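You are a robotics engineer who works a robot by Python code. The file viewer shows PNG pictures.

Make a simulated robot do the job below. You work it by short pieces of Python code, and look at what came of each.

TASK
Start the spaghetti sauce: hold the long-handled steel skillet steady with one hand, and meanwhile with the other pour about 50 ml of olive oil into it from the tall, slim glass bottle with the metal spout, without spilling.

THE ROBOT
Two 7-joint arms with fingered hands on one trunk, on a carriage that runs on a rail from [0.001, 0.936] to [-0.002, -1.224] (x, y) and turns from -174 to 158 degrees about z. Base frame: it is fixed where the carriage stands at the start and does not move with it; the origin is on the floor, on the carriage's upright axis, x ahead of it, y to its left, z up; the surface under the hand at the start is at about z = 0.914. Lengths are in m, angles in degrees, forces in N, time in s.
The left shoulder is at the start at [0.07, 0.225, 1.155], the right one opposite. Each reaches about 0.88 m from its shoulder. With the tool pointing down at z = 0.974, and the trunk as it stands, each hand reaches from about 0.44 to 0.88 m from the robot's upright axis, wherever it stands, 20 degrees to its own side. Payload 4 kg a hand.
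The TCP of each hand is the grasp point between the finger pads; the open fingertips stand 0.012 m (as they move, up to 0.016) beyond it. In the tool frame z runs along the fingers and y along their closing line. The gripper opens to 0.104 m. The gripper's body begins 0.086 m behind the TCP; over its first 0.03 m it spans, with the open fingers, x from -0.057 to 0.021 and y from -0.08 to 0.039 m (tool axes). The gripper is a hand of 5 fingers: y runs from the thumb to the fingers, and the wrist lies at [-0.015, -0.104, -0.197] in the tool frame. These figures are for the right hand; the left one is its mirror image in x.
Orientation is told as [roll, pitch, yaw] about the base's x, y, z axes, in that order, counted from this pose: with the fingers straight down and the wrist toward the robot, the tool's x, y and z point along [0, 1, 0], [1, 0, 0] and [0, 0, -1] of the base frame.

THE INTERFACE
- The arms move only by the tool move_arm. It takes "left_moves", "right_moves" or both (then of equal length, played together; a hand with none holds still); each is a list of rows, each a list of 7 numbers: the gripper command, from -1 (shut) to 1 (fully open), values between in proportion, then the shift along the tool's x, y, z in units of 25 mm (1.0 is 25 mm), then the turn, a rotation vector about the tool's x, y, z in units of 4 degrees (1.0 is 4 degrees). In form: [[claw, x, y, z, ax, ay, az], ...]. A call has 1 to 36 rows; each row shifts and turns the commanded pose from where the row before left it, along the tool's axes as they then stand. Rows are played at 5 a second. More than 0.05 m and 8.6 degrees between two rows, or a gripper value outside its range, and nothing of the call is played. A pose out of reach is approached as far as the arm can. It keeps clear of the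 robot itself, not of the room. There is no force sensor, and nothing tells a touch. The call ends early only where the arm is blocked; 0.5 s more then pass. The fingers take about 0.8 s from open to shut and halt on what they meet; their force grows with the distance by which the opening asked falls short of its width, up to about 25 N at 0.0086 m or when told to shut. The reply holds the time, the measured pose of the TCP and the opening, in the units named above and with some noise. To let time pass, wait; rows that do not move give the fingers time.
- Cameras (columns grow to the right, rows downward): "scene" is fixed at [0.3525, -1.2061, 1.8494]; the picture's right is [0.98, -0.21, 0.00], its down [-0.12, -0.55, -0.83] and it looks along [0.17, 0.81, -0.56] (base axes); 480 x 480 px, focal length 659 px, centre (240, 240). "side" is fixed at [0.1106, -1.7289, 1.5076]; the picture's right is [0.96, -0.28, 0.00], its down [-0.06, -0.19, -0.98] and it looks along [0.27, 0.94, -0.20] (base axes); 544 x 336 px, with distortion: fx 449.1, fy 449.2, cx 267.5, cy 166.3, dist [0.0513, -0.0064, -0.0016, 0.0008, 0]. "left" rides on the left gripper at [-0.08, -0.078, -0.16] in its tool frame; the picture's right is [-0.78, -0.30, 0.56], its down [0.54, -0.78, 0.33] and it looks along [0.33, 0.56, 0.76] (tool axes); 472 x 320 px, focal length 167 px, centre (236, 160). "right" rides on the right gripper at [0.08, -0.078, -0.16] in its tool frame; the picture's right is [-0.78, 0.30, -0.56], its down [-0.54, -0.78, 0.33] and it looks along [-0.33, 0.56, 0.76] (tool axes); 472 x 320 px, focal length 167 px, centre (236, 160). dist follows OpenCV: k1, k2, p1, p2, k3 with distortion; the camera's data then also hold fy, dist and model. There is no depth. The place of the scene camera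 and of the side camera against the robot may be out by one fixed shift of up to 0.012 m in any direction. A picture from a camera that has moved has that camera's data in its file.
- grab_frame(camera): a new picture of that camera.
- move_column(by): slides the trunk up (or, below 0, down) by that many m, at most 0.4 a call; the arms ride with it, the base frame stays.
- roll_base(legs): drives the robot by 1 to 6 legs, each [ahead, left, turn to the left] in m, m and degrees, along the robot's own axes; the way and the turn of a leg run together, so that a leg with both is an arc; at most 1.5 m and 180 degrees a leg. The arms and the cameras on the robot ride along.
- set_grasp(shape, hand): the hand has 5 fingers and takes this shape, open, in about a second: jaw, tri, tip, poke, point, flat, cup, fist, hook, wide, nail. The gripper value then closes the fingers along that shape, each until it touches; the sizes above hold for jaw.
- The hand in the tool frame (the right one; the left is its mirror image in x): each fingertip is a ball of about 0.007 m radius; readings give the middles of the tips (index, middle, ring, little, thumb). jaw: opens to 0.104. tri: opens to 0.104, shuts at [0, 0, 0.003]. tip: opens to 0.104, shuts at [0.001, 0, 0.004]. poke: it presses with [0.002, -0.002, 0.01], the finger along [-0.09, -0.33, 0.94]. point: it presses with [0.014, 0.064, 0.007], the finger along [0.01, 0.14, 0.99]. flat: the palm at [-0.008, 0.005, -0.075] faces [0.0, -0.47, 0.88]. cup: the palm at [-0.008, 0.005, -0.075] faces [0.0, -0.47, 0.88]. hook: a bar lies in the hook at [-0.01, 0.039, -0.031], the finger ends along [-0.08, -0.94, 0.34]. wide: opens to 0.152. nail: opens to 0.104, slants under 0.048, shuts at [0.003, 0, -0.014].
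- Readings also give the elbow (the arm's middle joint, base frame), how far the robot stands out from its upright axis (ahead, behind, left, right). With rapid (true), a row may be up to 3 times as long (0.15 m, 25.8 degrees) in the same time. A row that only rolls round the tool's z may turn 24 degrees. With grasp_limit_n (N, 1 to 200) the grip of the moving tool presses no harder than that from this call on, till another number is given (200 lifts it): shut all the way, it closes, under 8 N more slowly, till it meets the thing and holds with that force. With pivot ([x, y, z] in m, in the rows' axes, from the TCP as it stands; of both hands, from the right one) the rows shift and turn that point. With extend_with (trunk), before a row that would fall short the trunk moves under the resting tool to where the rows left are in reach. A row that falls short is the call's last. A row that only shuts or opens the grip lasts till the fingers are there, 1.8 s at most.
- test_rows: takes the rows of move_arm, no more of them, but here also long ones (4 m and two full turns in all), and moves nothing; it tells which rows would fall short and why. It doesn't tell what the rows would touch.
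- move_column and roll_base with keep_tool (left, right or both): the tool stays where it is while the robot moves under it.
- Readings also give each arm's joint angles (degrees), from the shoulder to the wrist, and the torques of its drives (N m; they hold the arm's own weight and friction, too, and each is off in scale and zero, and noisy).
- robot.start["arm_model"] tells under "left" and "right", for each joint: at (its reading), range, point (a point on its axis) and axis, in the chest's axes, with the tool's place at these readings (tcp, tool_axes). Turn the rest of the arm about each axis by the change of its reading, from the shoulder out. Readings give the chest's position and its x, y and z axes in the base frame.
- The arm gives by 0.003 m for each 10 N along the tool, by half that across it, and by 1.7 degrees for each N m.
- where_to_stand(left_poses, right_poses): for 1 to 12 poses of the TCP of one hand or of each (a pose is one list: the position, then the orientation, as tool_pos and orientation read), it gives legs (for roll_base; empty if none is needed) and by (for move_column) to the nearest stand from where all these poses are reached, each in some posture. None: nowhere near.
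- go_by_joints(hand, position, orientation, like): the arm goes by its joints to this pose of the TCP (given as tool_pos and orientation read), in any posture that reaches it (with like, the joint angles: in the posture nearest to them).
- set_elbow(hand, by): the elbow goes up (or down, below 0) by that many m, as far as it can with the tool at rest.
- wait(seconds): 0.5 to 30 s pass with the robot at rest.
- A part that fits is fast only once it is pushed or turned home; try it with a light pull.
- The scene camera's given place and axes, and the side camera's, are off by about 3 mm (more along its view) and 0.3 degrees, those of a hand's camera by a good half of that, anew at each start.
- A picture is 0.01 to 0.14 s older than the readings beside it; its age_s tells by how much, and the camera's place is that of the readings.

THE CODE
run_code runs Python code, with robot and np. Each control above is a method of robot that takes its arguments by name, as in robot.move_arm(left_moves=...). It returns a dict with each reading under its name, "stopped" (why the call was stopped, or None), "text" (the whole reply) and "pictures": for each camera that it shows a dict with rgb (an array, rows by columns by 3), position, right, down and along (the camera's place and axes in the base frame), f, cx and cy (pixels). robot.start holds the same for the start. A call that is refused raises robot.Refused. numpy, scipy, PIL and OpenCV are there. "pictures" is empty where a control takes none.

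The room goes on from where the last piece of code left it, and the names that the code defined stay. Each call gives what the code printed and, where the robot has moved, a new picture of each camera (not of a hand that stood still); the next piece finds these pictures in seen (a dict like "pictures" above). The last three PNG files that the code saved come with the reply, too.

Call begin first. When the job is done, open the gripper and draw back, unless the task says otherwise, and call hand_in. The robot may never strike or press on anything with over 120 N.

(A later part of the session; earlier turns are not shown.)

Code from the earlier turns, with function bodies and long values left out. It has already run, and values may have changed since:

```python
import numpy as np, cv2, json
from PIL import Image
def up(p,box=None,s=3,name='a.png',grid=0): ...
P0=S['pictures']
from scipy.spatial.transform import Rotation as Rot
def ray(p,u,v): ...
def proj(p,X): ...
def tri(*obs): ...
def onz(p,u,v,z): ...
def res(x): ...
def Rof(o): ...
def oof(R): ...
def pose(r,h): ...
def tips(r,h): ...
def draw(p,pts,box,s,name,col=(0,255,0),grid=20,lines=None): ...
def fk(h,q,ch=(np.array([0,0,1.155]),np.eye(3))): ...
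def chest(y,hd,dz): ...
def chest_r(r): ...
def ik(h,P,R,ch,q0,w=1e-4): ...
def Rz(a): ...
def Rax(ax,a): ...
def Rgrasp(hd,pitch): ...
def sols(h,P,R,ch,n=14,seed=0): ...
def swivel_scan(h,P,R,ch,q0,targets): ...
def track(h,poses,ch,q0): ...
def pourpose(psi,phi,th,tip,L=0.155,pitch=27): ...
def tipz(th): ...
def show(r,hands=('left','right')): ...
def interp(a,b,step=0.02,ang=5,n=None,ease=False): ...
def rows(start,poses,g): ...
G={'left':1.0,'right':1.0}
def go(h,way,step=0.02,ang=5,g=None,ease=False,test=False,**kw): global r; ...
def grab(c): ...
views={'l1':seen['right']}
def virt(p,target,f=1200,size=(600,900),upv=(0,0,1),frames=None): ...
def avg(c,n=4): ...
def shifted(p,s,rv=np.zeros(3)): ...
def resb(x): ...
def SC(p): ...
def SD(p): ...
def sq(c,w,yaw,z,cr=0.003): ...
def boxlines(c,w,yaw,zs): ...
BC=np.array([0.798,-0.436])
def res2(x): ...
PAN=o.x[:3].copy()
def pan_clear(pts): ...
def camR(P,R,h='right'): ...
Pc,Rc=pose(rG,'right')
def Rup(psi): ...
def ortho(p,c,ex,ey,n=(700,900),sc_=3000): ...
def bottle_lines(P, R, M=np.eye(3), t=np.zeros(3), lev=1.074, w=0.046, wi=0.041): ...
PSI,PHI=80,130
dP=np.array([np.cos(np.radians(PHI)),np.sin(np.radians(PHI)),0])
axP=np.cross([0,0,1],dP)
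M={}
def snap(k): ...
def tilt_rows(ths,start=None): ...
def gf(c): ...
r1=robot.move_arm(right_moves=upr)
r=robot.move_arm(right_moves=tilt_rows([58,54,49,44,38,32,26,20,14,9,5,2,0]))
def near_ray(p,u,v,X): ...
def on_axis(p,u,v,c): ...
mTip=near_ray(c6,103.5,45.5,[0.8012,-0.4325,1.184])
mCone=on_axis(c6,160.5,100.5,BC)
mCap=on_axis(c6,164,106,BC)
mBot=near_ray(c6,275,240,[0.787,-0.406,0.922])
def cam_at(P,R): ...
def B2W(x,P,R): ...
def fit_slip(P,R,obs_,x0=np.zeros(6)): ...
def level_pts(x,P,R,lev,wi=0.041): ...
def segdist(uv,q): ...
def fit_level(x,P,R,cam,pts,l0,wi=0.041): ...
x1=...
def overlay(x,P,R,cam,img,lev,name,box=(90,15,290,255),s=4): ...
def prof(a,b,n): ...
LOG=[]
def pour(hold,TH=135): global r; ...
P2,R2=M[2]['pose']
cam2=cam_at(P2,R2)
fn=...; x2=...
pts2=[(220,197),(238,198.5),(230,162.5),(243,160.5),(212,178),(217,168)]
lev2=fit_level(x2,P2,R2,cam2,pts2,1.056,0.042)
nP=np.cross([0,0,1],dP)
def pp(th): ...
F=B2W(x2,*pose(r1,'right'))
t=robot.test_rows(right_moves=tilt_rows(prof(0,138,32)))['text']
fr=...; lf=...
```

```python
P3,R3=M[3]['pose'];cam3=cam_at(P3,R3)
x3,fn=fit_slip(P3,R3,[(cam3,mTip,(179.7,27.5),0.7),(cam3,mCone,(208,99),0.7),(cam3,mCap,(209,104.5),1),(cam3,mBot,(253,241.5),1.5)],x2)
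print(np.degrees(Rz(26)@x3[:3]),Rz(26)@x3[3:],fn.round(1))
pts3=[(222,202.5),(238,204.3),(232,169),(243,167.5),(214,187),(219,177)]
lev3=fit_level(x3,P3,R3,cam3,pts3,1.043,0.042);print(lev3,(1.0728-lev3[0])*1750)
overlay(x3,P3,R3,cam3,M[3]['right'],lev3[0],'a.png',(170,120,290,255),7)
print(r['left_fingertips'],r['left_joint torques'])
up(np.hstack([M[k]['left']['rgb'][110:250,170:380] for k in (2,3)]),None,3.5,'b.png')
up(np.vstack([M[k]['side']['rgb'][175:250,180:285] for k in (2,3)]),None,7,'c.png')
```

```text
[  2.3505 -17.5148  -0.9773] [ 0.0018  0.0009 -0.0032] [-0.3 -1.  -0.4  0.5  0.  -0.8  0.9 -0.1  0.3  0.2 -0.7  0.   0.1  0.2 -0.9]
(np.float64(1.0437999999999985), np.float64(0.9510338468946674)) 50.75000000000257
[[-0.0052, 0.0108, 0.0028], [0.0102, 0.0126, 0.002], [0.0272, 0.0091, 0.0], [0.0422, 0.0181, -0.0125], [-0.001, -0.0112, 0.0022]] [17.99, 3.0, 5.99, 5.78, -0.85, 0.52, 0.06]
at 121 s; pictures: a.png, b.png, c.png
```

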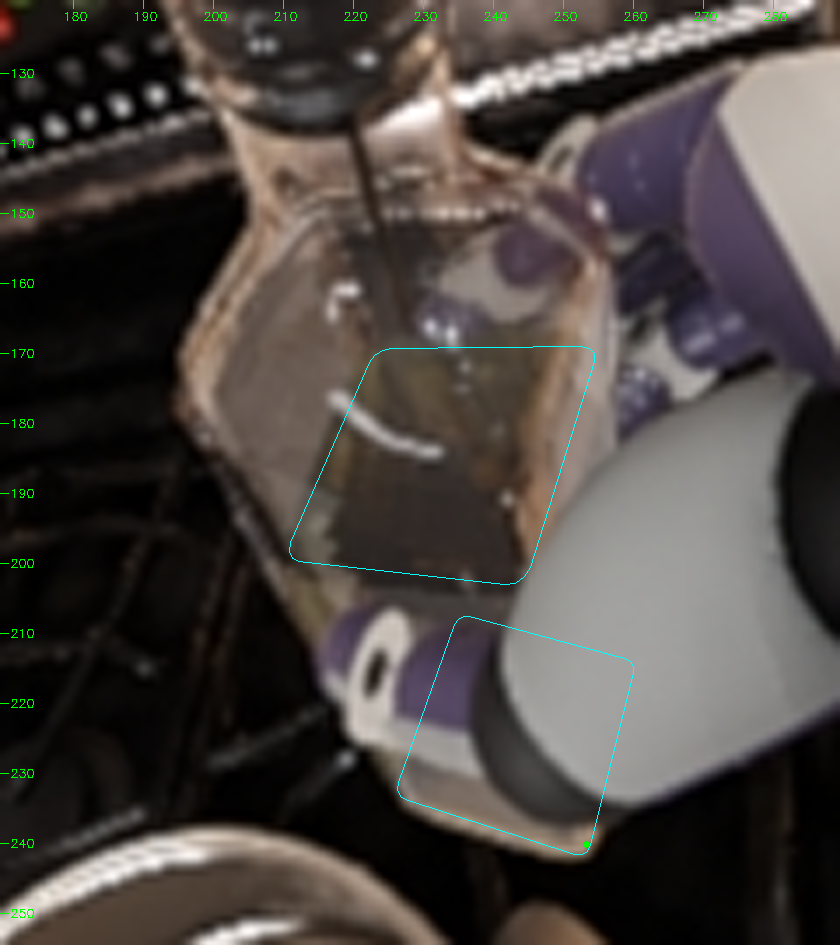

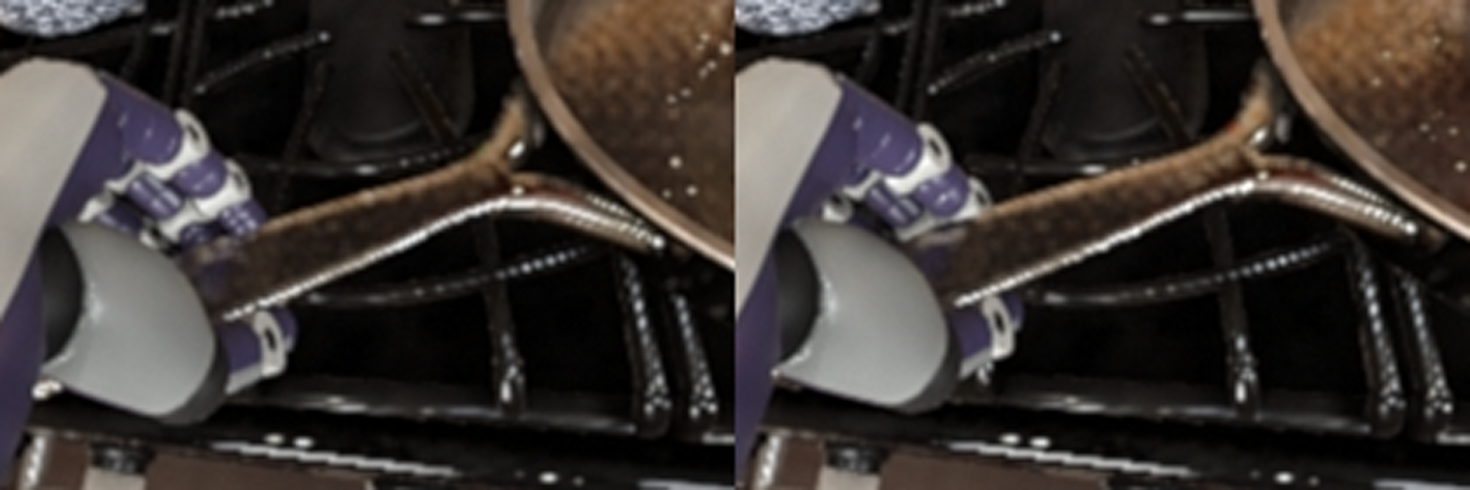

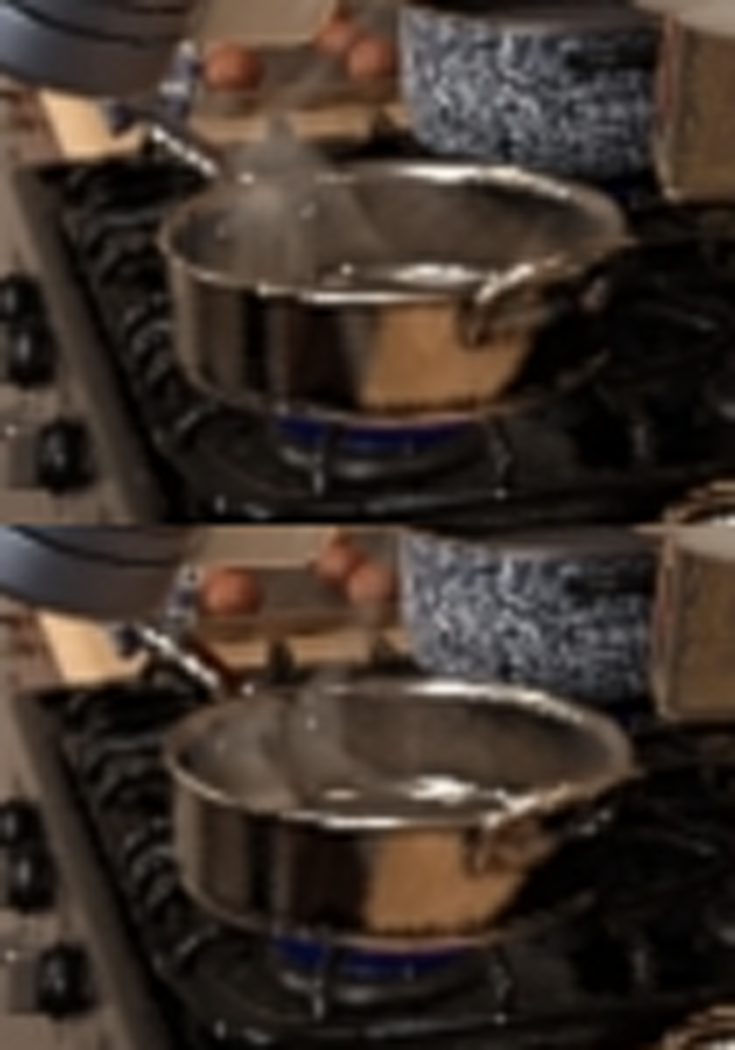

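```python
p_,R_=pose(r,'left')
go('left',[(p_+[0,0,-0.006],R_)],step=0.0015)
def upright(x,psi,pos):
    # tool pose that stands the bottle upright, its grasp-level centre at pos (pos=Pc, psi=-26: as found)
    Mx=Rot.from_rotvec(x[:3]).as_matrix();T=Rz(psi+26)@Mx.T
    return np.array(pos)-T@x[3:6],T@Rc
way=[upright(x3,65,[0.635,-0.32,1.17]),upright(x3,5,[0.72,-0.40,1.145]),upright(x3,-26,[0.795,-0.433,1.12]),upright(x3,-26,Pc+[0,0,0.03])]
go('right',way,step=0.025,ang=6,test=True)
go('right',way+[upright(x3,-26,Pc)],step=0.04,ang=8,test=True)
up(np.vstack([P0['side']['rgb'][175:250,180:285],grab('side')['rgb'][175:250,180:285]]),None,7,'c.png')
```

```text
t 122.5 stopped None base [-0.0029, -0.1712, 21.2] chest [0.0008, -0.1722, 1.4052]
left [0.3536, 0.0896, 1.0288] [-11.9, 0.2, 25.9] w 0.0146 q [55.1, 50.4, -92.3, 130.4, 15.6, -73.0, 99.4] el [0.0702, 0.3663, 1.2738]
every row is in reach
right fingertips at the last pose, as now bent (base frame): [[0.794, -0.466, 1.063], [0.783, -0.461, 1.053], [0.771, -0.454, 1.044], [0.754, -0.446, 1.041], [0.815, -0.412, 1.059]]
every row is in reach
right fingertips at the last pose, as now bent (base frame): [[0.793, -0.467, 1.033], [0.783, -0.461, 1.023], [0.771, -0.455, 1.014], [0.754, -0.446, 1.012], [0.814, -0.413, 1.029]]
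at 123 s; pictures: scene, left, side, c.png
```

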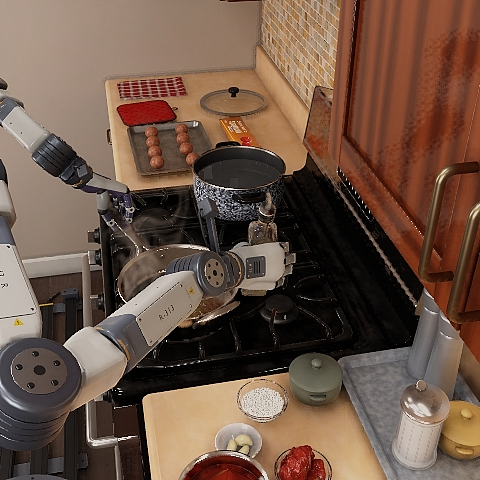

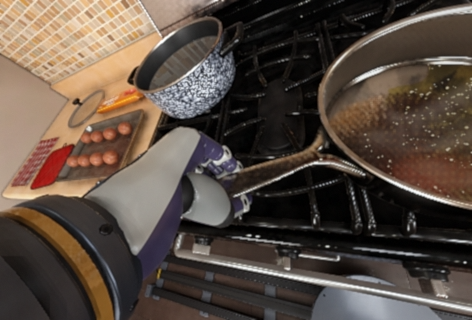

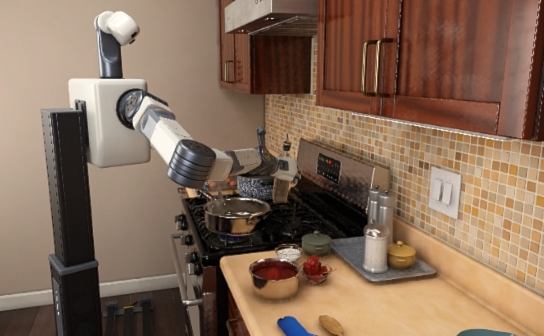

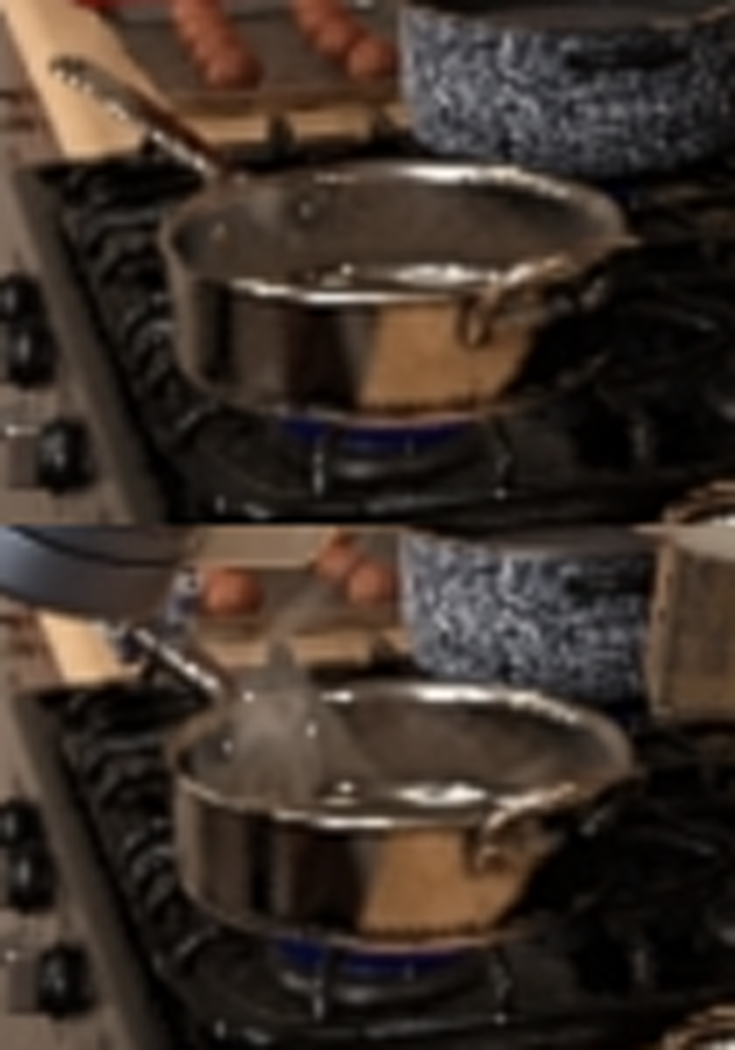

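```python
go('right',way[:3],step=0.012,ang=3.5)
go('right',way[3:],step=0.01,ease=True)
snap(4)
P4,R4=M[4]['pose'];cam4=cam_at(P4,R4)
overlay(x3,P4,R4,cam4,M[4]['right'],lev3[0],'a.png',(110,15,310,255),5)
overlay(x3,P4,R4,M[4]['scene'],M[4]['scene'],lev3[0],'b.png',(345,260,445,420),7)
overlay(x3,P4,R4,M[4]['side'],M[4]['side'],lev3[0],'c.png',(325,155,395,265),10)
print(pan_clear(fk('right',r['right_joint angles'],chest_r(r))[2]))
```

```text
t 130.8 stopped None base [-0.0028, -0.1712, 21.2] chest [0.0012, -0.1716, 1.4037]
right [0.7939, -0.4343, 1.1254] [44.6, -2.5, -114.5] w 0.0398 q [45.8, 27.4, -23.7, 63.7, -22.3, -105.2, 142.8] el [0.4159, -0.4116, 1.2053]
t 133.2 stopped None base [-0.0029, -0.1712, 21.2] chest [0.001, -0.1717, 1.4038]
right [0.8005, -0.4364, 1.0605] [44.7, -2.5, -115.2] w 0.0397 q [44.9, 23.9, -23.6, 52.4, -24.0, -96.7, 149.2] el [0.415, -0.3915, 1.1958]
0.11456802966165673
at 133 s; pictures: scene, right, side, a.png, b.png, c.png
```

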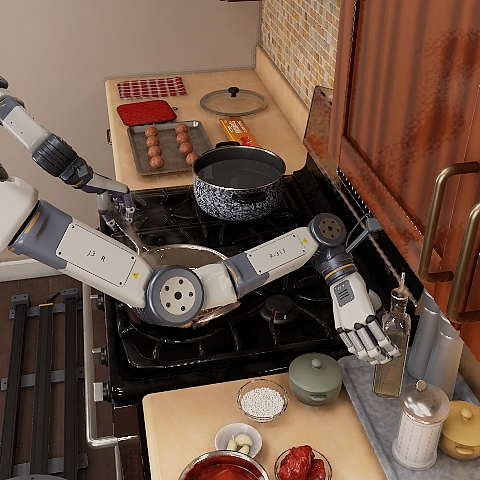

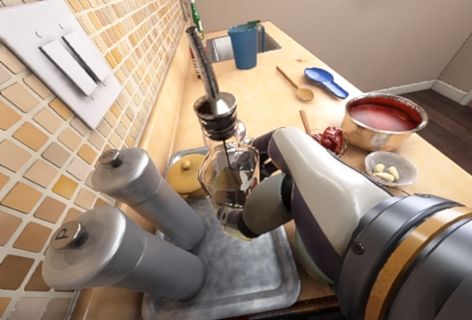

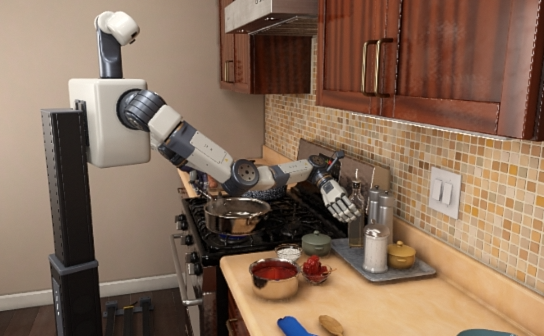

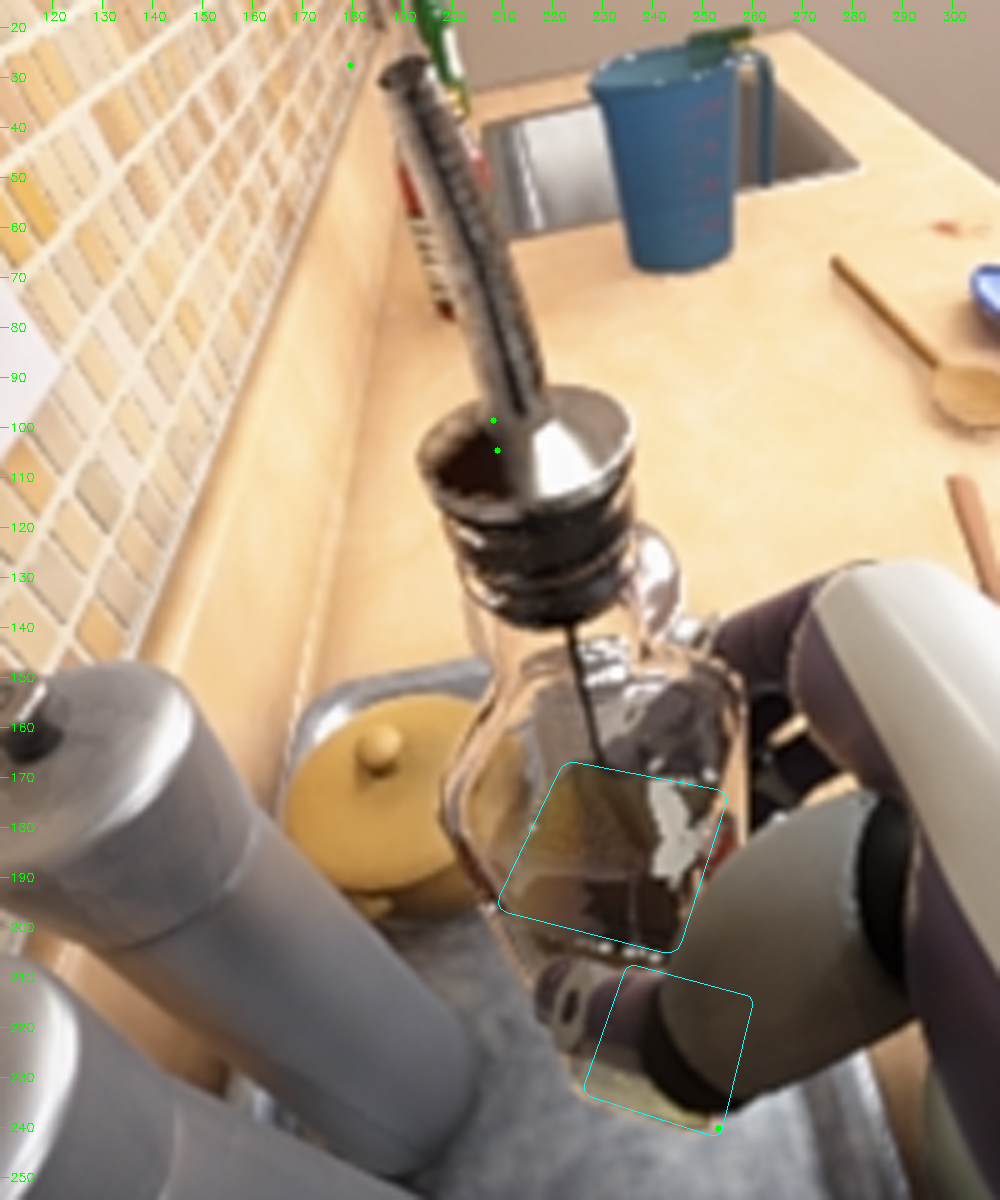

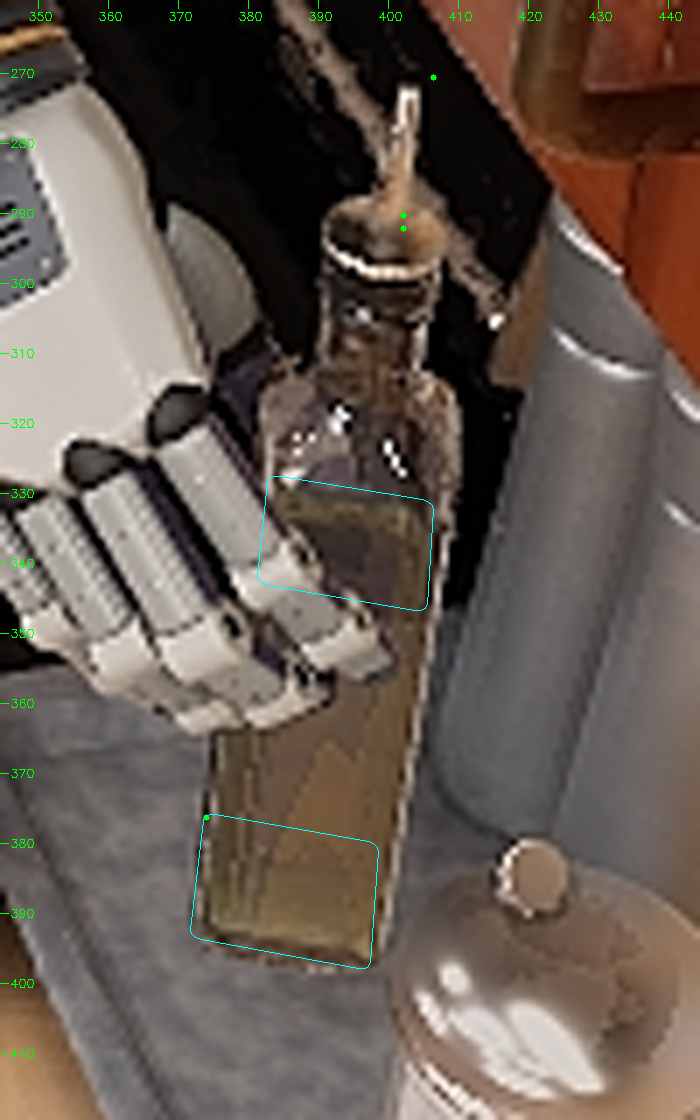

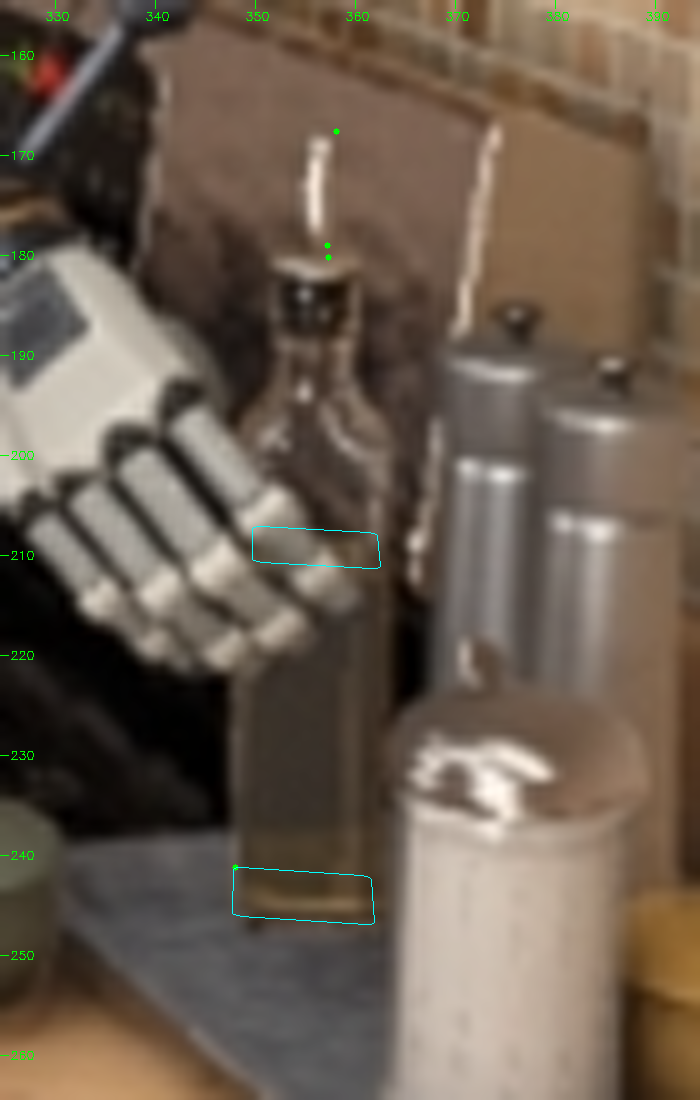

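```python
x4,fn=fit_slip(P4,R4,[(cam4,mTip,(190,29),0.7),(cam4,mCone,(213.3,100),0.7),(cam4,mCap,(214.7,105),1),(cam4,mBot,(250,241),1.5),(M[4]['scene'],mTip,(403,272.3),1.0),(M[4]['scene'],mCap,(399.5,293),1.0),(M[4]['scene'],sq(BC,0.046,-26,0.922)[13],(398.5,398.7),1.5)],x3)
print(np.degrees(Rz(26)@x4[:3]),Rz(26)@x4[3:],fn.round(1))
print('level',fit_level(x4,P4,R4,cam4,[(222,202.5),(238,206.3),(232,169),(238,170),(216,184),(219,177)],1.043,0.042))
go('right',[upright(x4,-26,Pc+[0,0,0.008])],step=0.005,ang=1)
go('right',[upright(x4,-26,Pc+[0,0,0.003])],step=0.002,ang=1)
snap(5);print(r['right_joint torques'])
P5,R5=M[5]['pose'];cam5=cam_at(P5,R5)
overlay(x4,P5,R5,cam5,M[5]['right'],lev3[0],'a.png',(110,15,310,255),4)
up(np.hstack([views['sc']['rgb'][275:420,355:425],M[5]['scene']['rgb'][275:420,355:425]]),None,7,'b.png')
up(np.hstack([views['sd']['rgb'][168:262,335:380],M[5]['side']['rgb'][168:262,335:380]]),None,10,'c.png')
```

```text
[  2.8869 -19.2823  -1.2554] [ 0.0028  0.0006 -0.004 ] [-0.3 -1.1 -0.5  0.7 -0.2 -1.   0.6  0.2  0.3  0.6 -0.8 -0.5  0.5  0.4 -0.6  0.6 -0.9  0.7 -0.   0.1 -0.2]
level (np.float64(1.0405999999999989), np.float64(0.7458815225727214))
t 134.6 stopped None base [-0.0029, -0.1712, 21.2] chest [0.0013, -0.1715, 1.4037]
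right [0.7998, -0.4339, 1.0389] [42.9, -2.4, -114.5] w 0.0402 q [45.1, 22.8, -23.4, 48.8, -23.6, -94.4, 149.6] el [0.4123, -0.3878, 1.1964]
t 135.6 stopped None base [-0.0029, -0.1712, 21.2] chest [0.0011, -0.1717, 1.4038]
right [0.8001, -0.4347, 1.0355] [42.4, -2.9, -114.5] w 0.0398 q [45.5, 22.5, -23.6, 47.3, -23.7, -93.9, 149.5] el [0.4136, -0.382, 1.197]
[20.11, 5.44, 2.05, 6.4, -1.86, -0.01, 0.17]
at 136 s; pictures: scene, right, side, a.png, b.png, c.png
```

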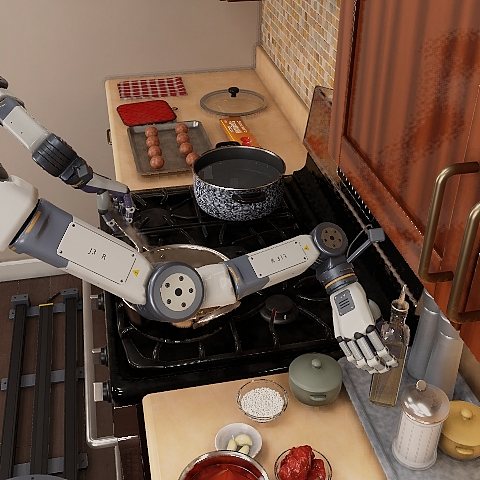

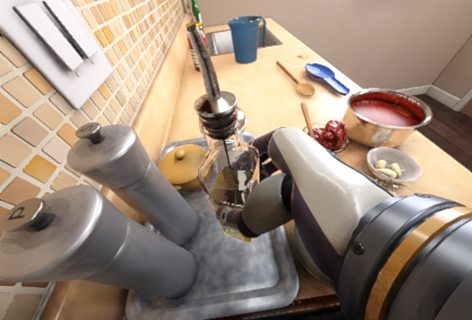

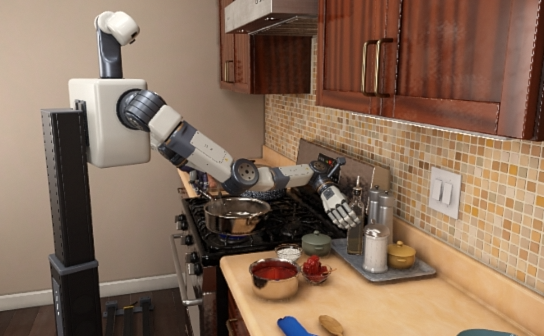

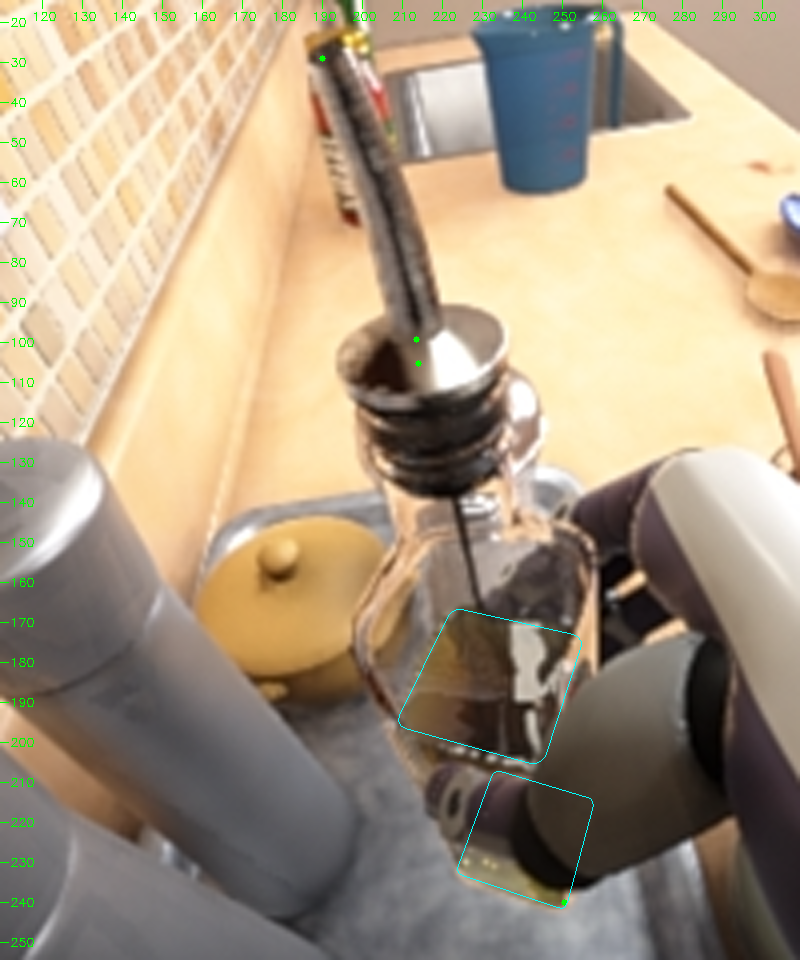

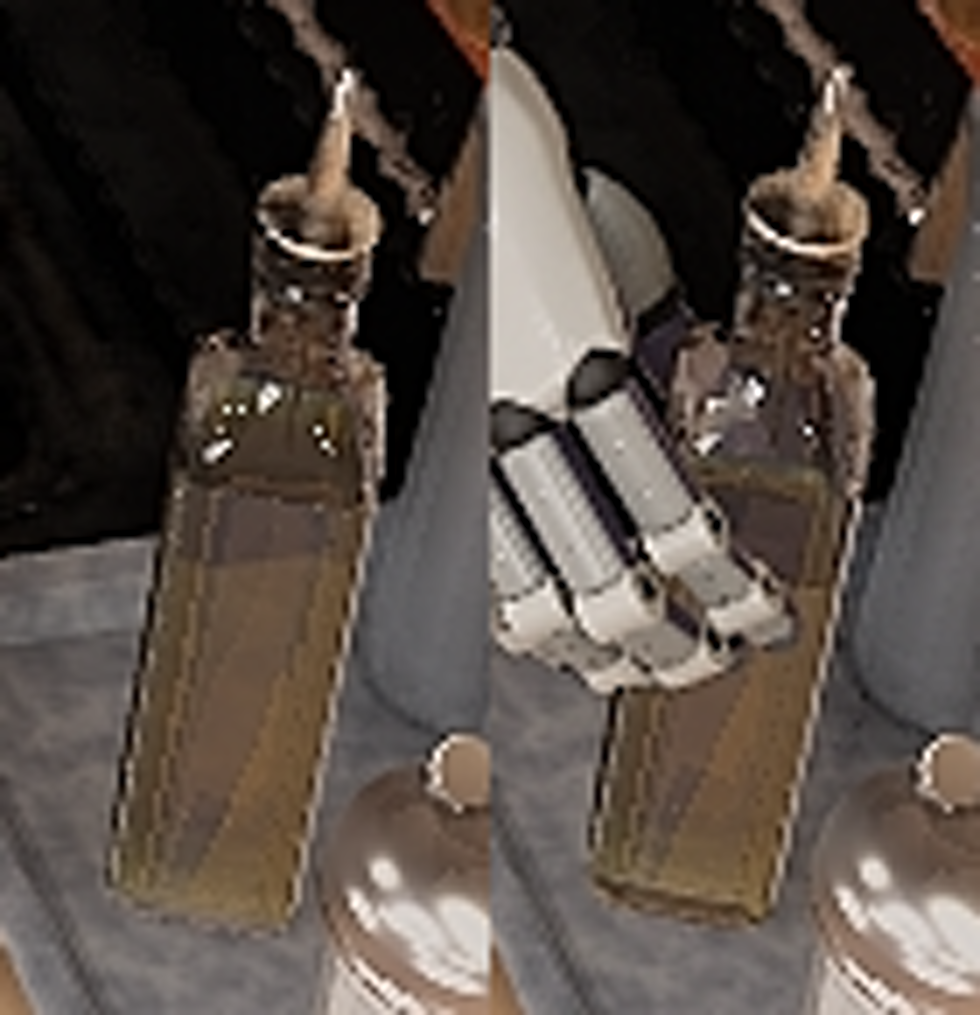

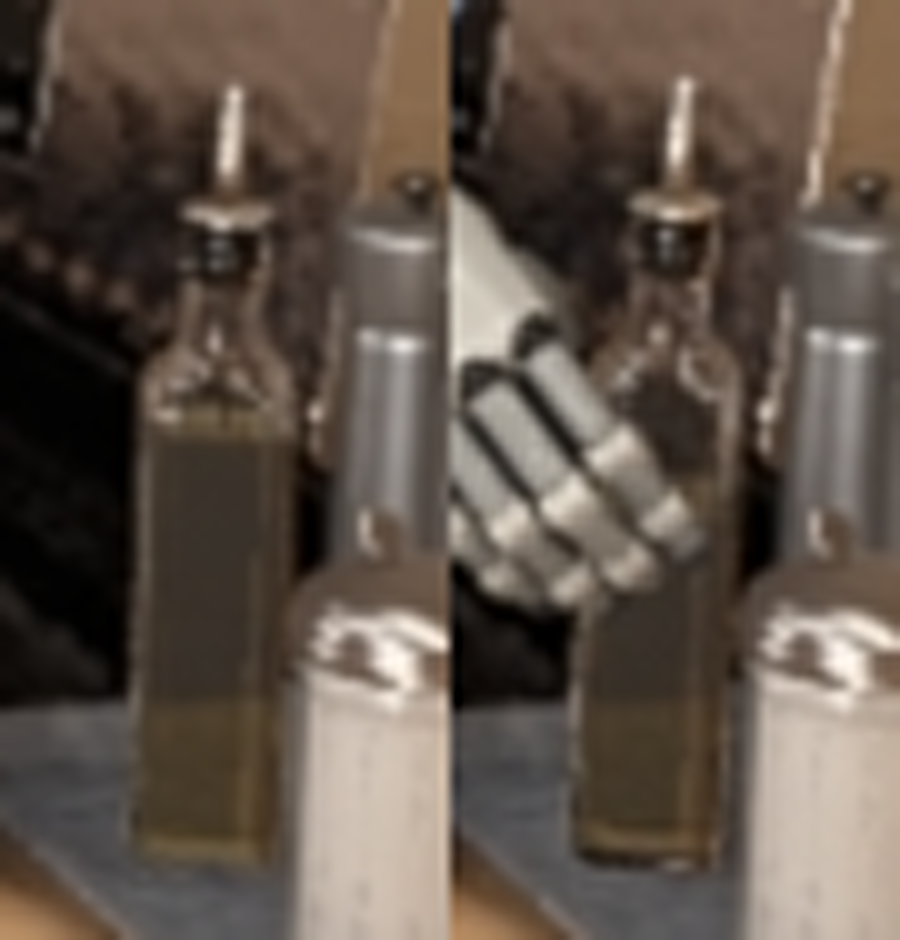

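```python
p_,R_=pose(r,'right')
go('right',[(p_+[0,0,-0.0042],R_)],step=0.001);print(r['right_joint torques'])
s1=grab('scene');c1=grab('right')
up(np.hstack([views['sc']['rgb'][275:420,355:425],s1['rgb'][275:420,355:425]]),None,7,'b.png')
up(np.hstack([views['sd']['rgb'][168:262,335:380],grab('side')['rgb'][168:262,335:380]]),None,10,'c.png')
up(np.hstack([M[5]['right']['rgb'][15:255,160:290],c1['rgb'][15:255,160:290]]),None,4,'a.png')
```

```text
t 136.9 stopped None base [-0.0029, -0.1712, 21.2] chest [0.0009, -0.1722, 1.4046]
right [0.8003, -0.4358, 1.0333] [42.6, -3.0, -114.5] w 0.0398 q [45.6, 22.3, -23.6, 46.4, -23.9, -93.2, 149.9] el [0.4159, -0.3813, 1.194]
[18.04, 6.07, 2.16, 6.1, -1.47, -0.09, 0.09]
at 137 s; pictures: scene, right, side, b.png, c.png, a.png
```

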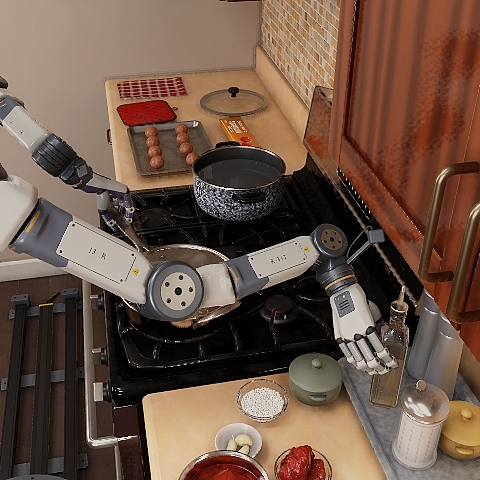

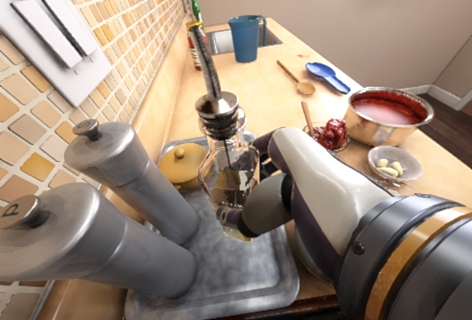

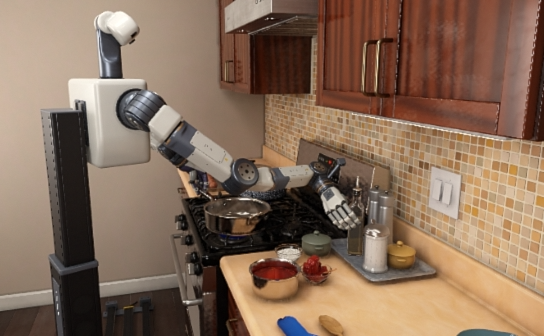

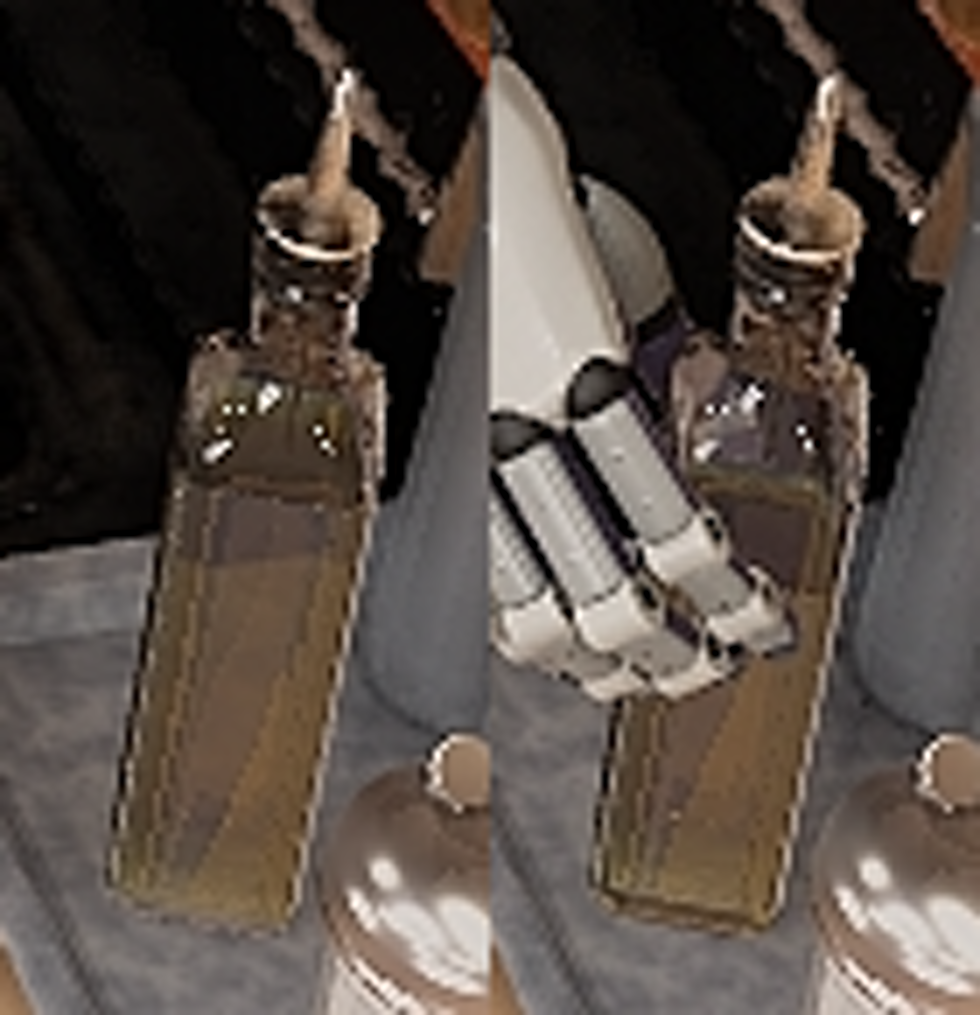

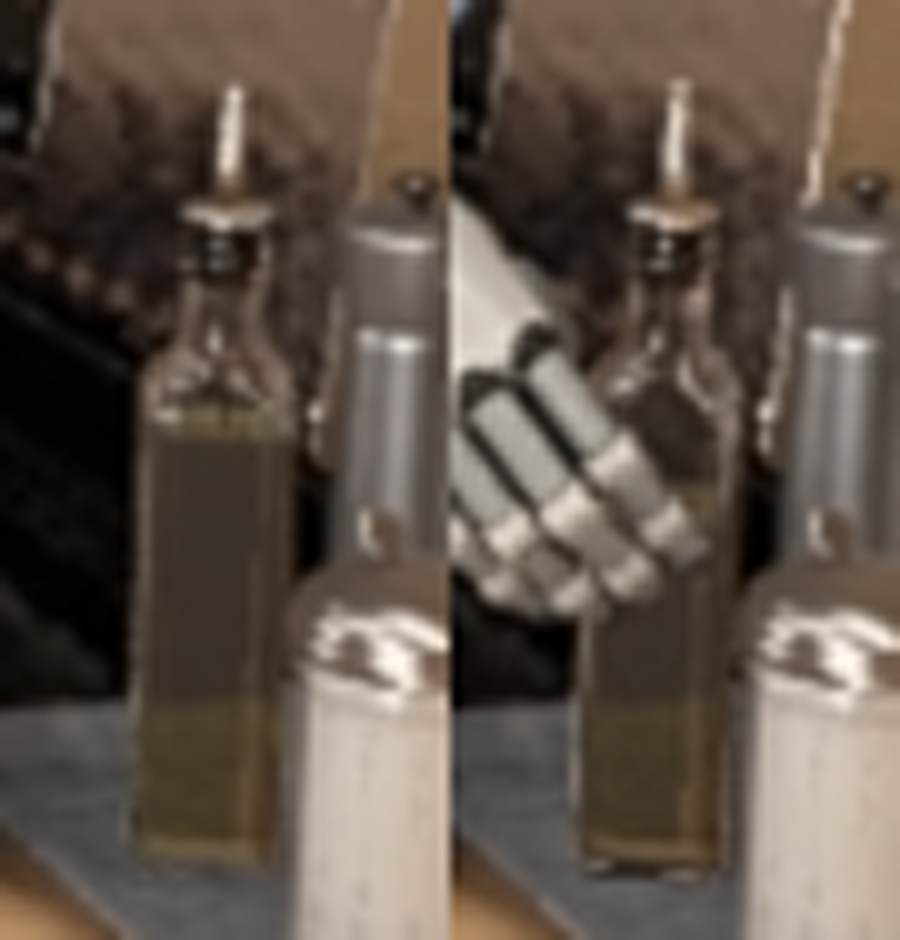

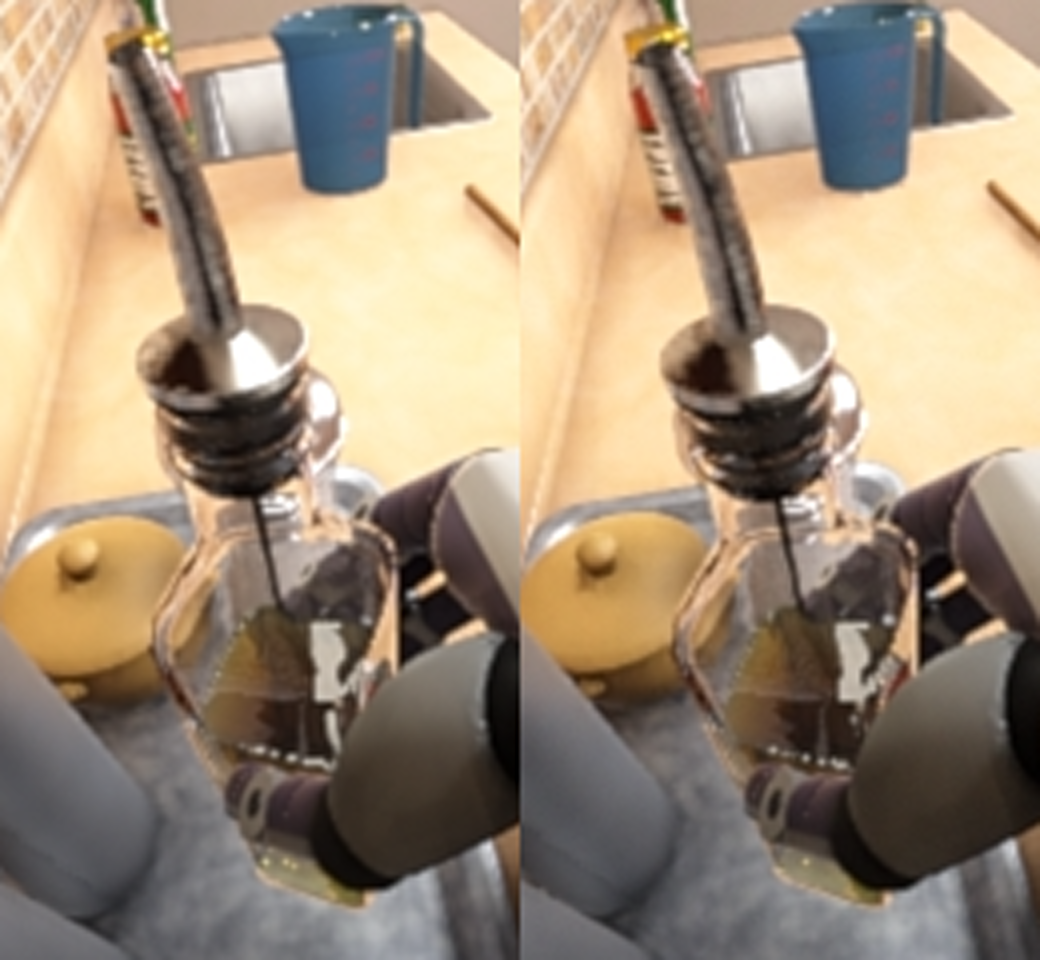

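```python
p_,R_=pose(r,'right')
go('right',[(p_+[0,0,-0.001],R_)],step=0.001);print(r['right_joint torques'])
r=robot.move_arm(right_moves=[[g,0,0,0,0,0,0] for g in (-0.4,-0.3,-0.22,-0.15,-0.08,0,0.1,0.25,0.4,0.5,0.5)]);G['right']=0.5;show(r,('right',));print(r['right_fingertips'])
up(np.hstack([views['sc']['rgb'][275:420,355:425],grab('scene')['rgb'][275:420,355:425]]),None,7,'b.png')
```

```text
t 137.3 stopped None base [-0.0029, -0.1712, 21.2] chest [0.0008, -0.172, 1.4046]
right [0.7999, -0.4361, 1.0331] [42.6, -2.9, -114.5] w 0.0398 q [45.5, 22.4, -23.6, 46.5, -23.9, -93.2, 149.9] el [0.4141, -0.3815, 1.195]
[17.08, 5.54, 2.07, 5.24, -1.15, -0.22, 0.02]
t 141.1 stopped None base [-0.0029, -0.1712, 21.2] chest [0.0006, -0.1722, 1.4046]
right [0.8005, -0.435, 1.0299] [42.5, -3.0, -114.5] w 0.078 q [45.8, 22.1, -23.6, 45.4, -23.9, -92.6, 150.2] el [0.4167, -0.3807, 1.197]
[[0.0057, 0.0459, 0.0036], [-0.0107, 0.046, 0.0048], [-0.0282, 0.0465, 0.0001], [-0.0427, 0.0475, -0.0141], [-0.0005, -0.0474, 0.0028]]
at 141 s; pictures: scene, right, left, side, b.png
```

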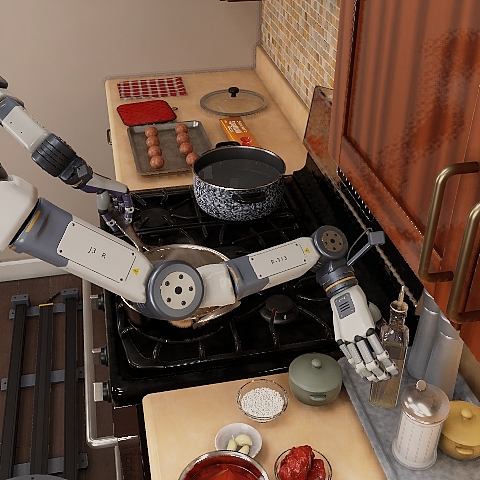

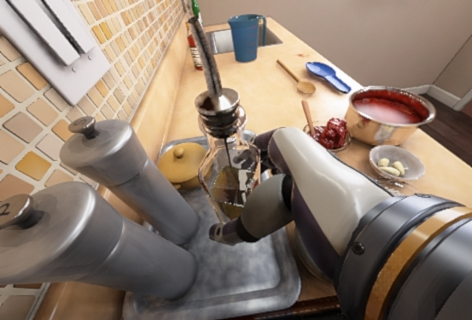

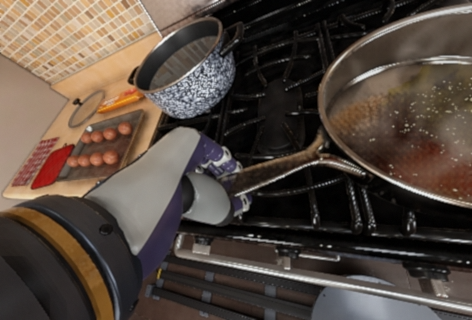

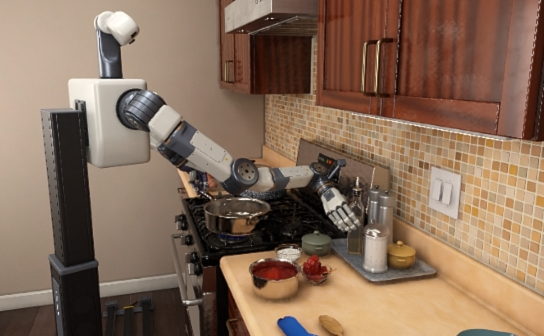

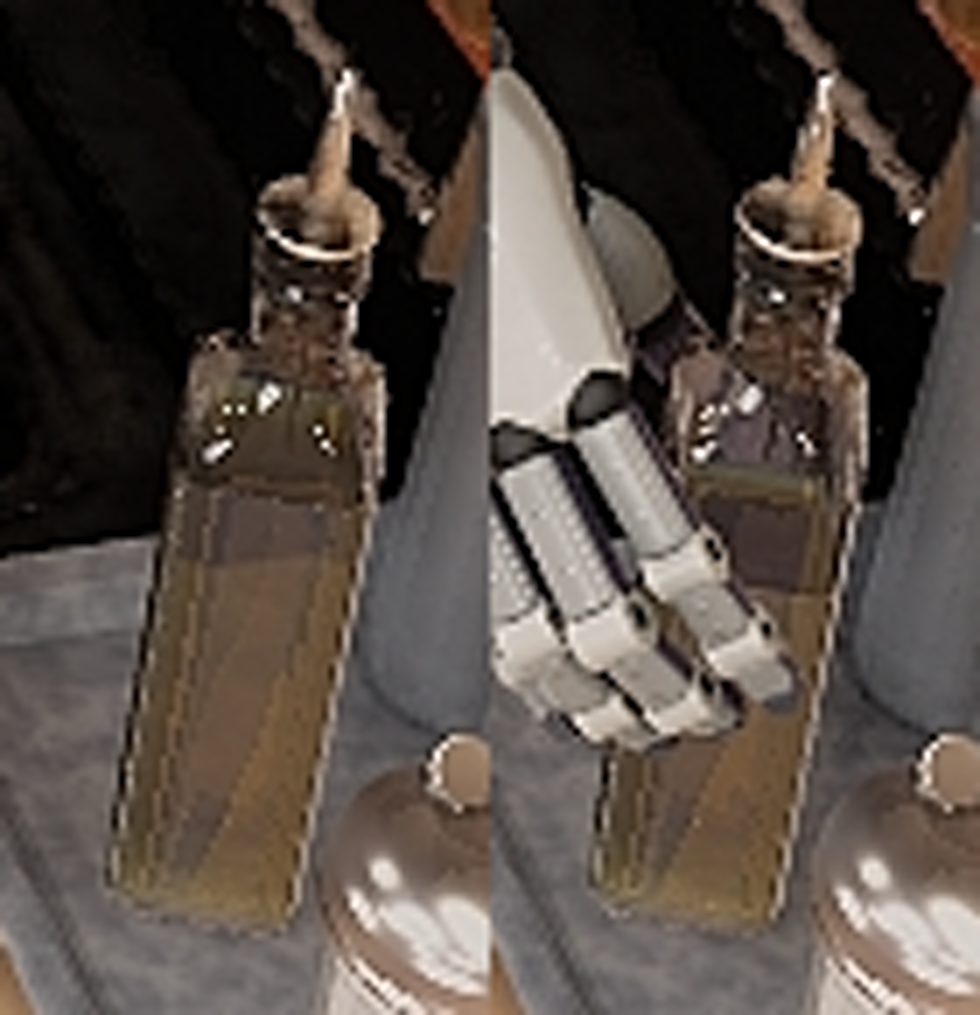

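```python
p_,R_=pose(r,'right');fw=Rz(-26)@np.array([1.,0,0])
way=[(p_-0.075*fw+[0,0,0.05],R_),(np.array([0.67,-0.40,1.15]),Rgrasp(0,38)),(np.array([0.60,-0.46,1.22]),Rgrasp(35,30))]
go('right',way,step=0.02,ang=5,test=True)
go('right',way[:1],step=0.01)
go('right',way[1:],step=0.02,ang=5)
sE=avg('scene');dE=avg('side')
up(np.hstack([views['sc']['rgb'][275:420,355:425],sE['rgb'][275:420,355:425]]),None,7,'b.png')
up(np.hstack([views['sd']['rgb'][168:262,335:380],dE['rgb'][168:262,335:380]]),None,10,'c.png')
I6=np.zeros(6)
draw(SC(views['sc']),None,(365,315,420,375),10,'a0.png',grid=5,lines=[sq(BC,0.042,-26,1.0728)]);draw(SC(sE),None,(365,315,420,375),10,'a1.png',grid=5,lines=[sq(BC-[0.002,0],0.042,-26,1.0728-0.030)])
Image.fromarray(np.hstack([np.array(Image.open('a0.png')),np.array(Image.open('a1.png'))])).save('a.png')
up(np.hstack([views['sc']['rgb'][275:420,355:425],sE['rgb'][275:420,355:425]]),None,7,'b.png')
up(np.hstack([views['sd']['rgb'][168:262,335:380],dE['rgb'][168:262,335:380]]),None,10,'c.png')
```

```text
every row is in reach
right fingertips at the last pose, as now bent (base frame): [[0.632, -0.495, 1.222], [0.626, -0.5, 1.208], [0.616, -0.507, 1.195], [0.601, -0.519, 1.189], [0.576, -0.421, 1.218]]
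t 143.6 stopped None base [-0.0029, -0.1712, 21.2] chest [0.0001, -0.1725, 1.4037]
right [0.7331, -0.4021, 1.0802] [42.5, -3.0, -114.5] w 0.078 q [35.8, 24.8, -22.2, 74.7, -24.8, -111.7, 144.5] el [0.3792, -0.4101, 1.1642]
t 147.0 stopped None base [-0.0029, -0.1712, 21.2] chest [0.0016, -0.1722, 1.4051]
right [0.5989, -0.4599, 1.22] [59.9, 0.1, -55.0] w 0.078 q [-34.0, 45.5, 36.8, 134.8, 15.7, -58.5, 115.9] el [0.1321, -0.6328, 1.2068]
at 148 s; pictures: scene, right, side, a.png, b.png, c.png
```

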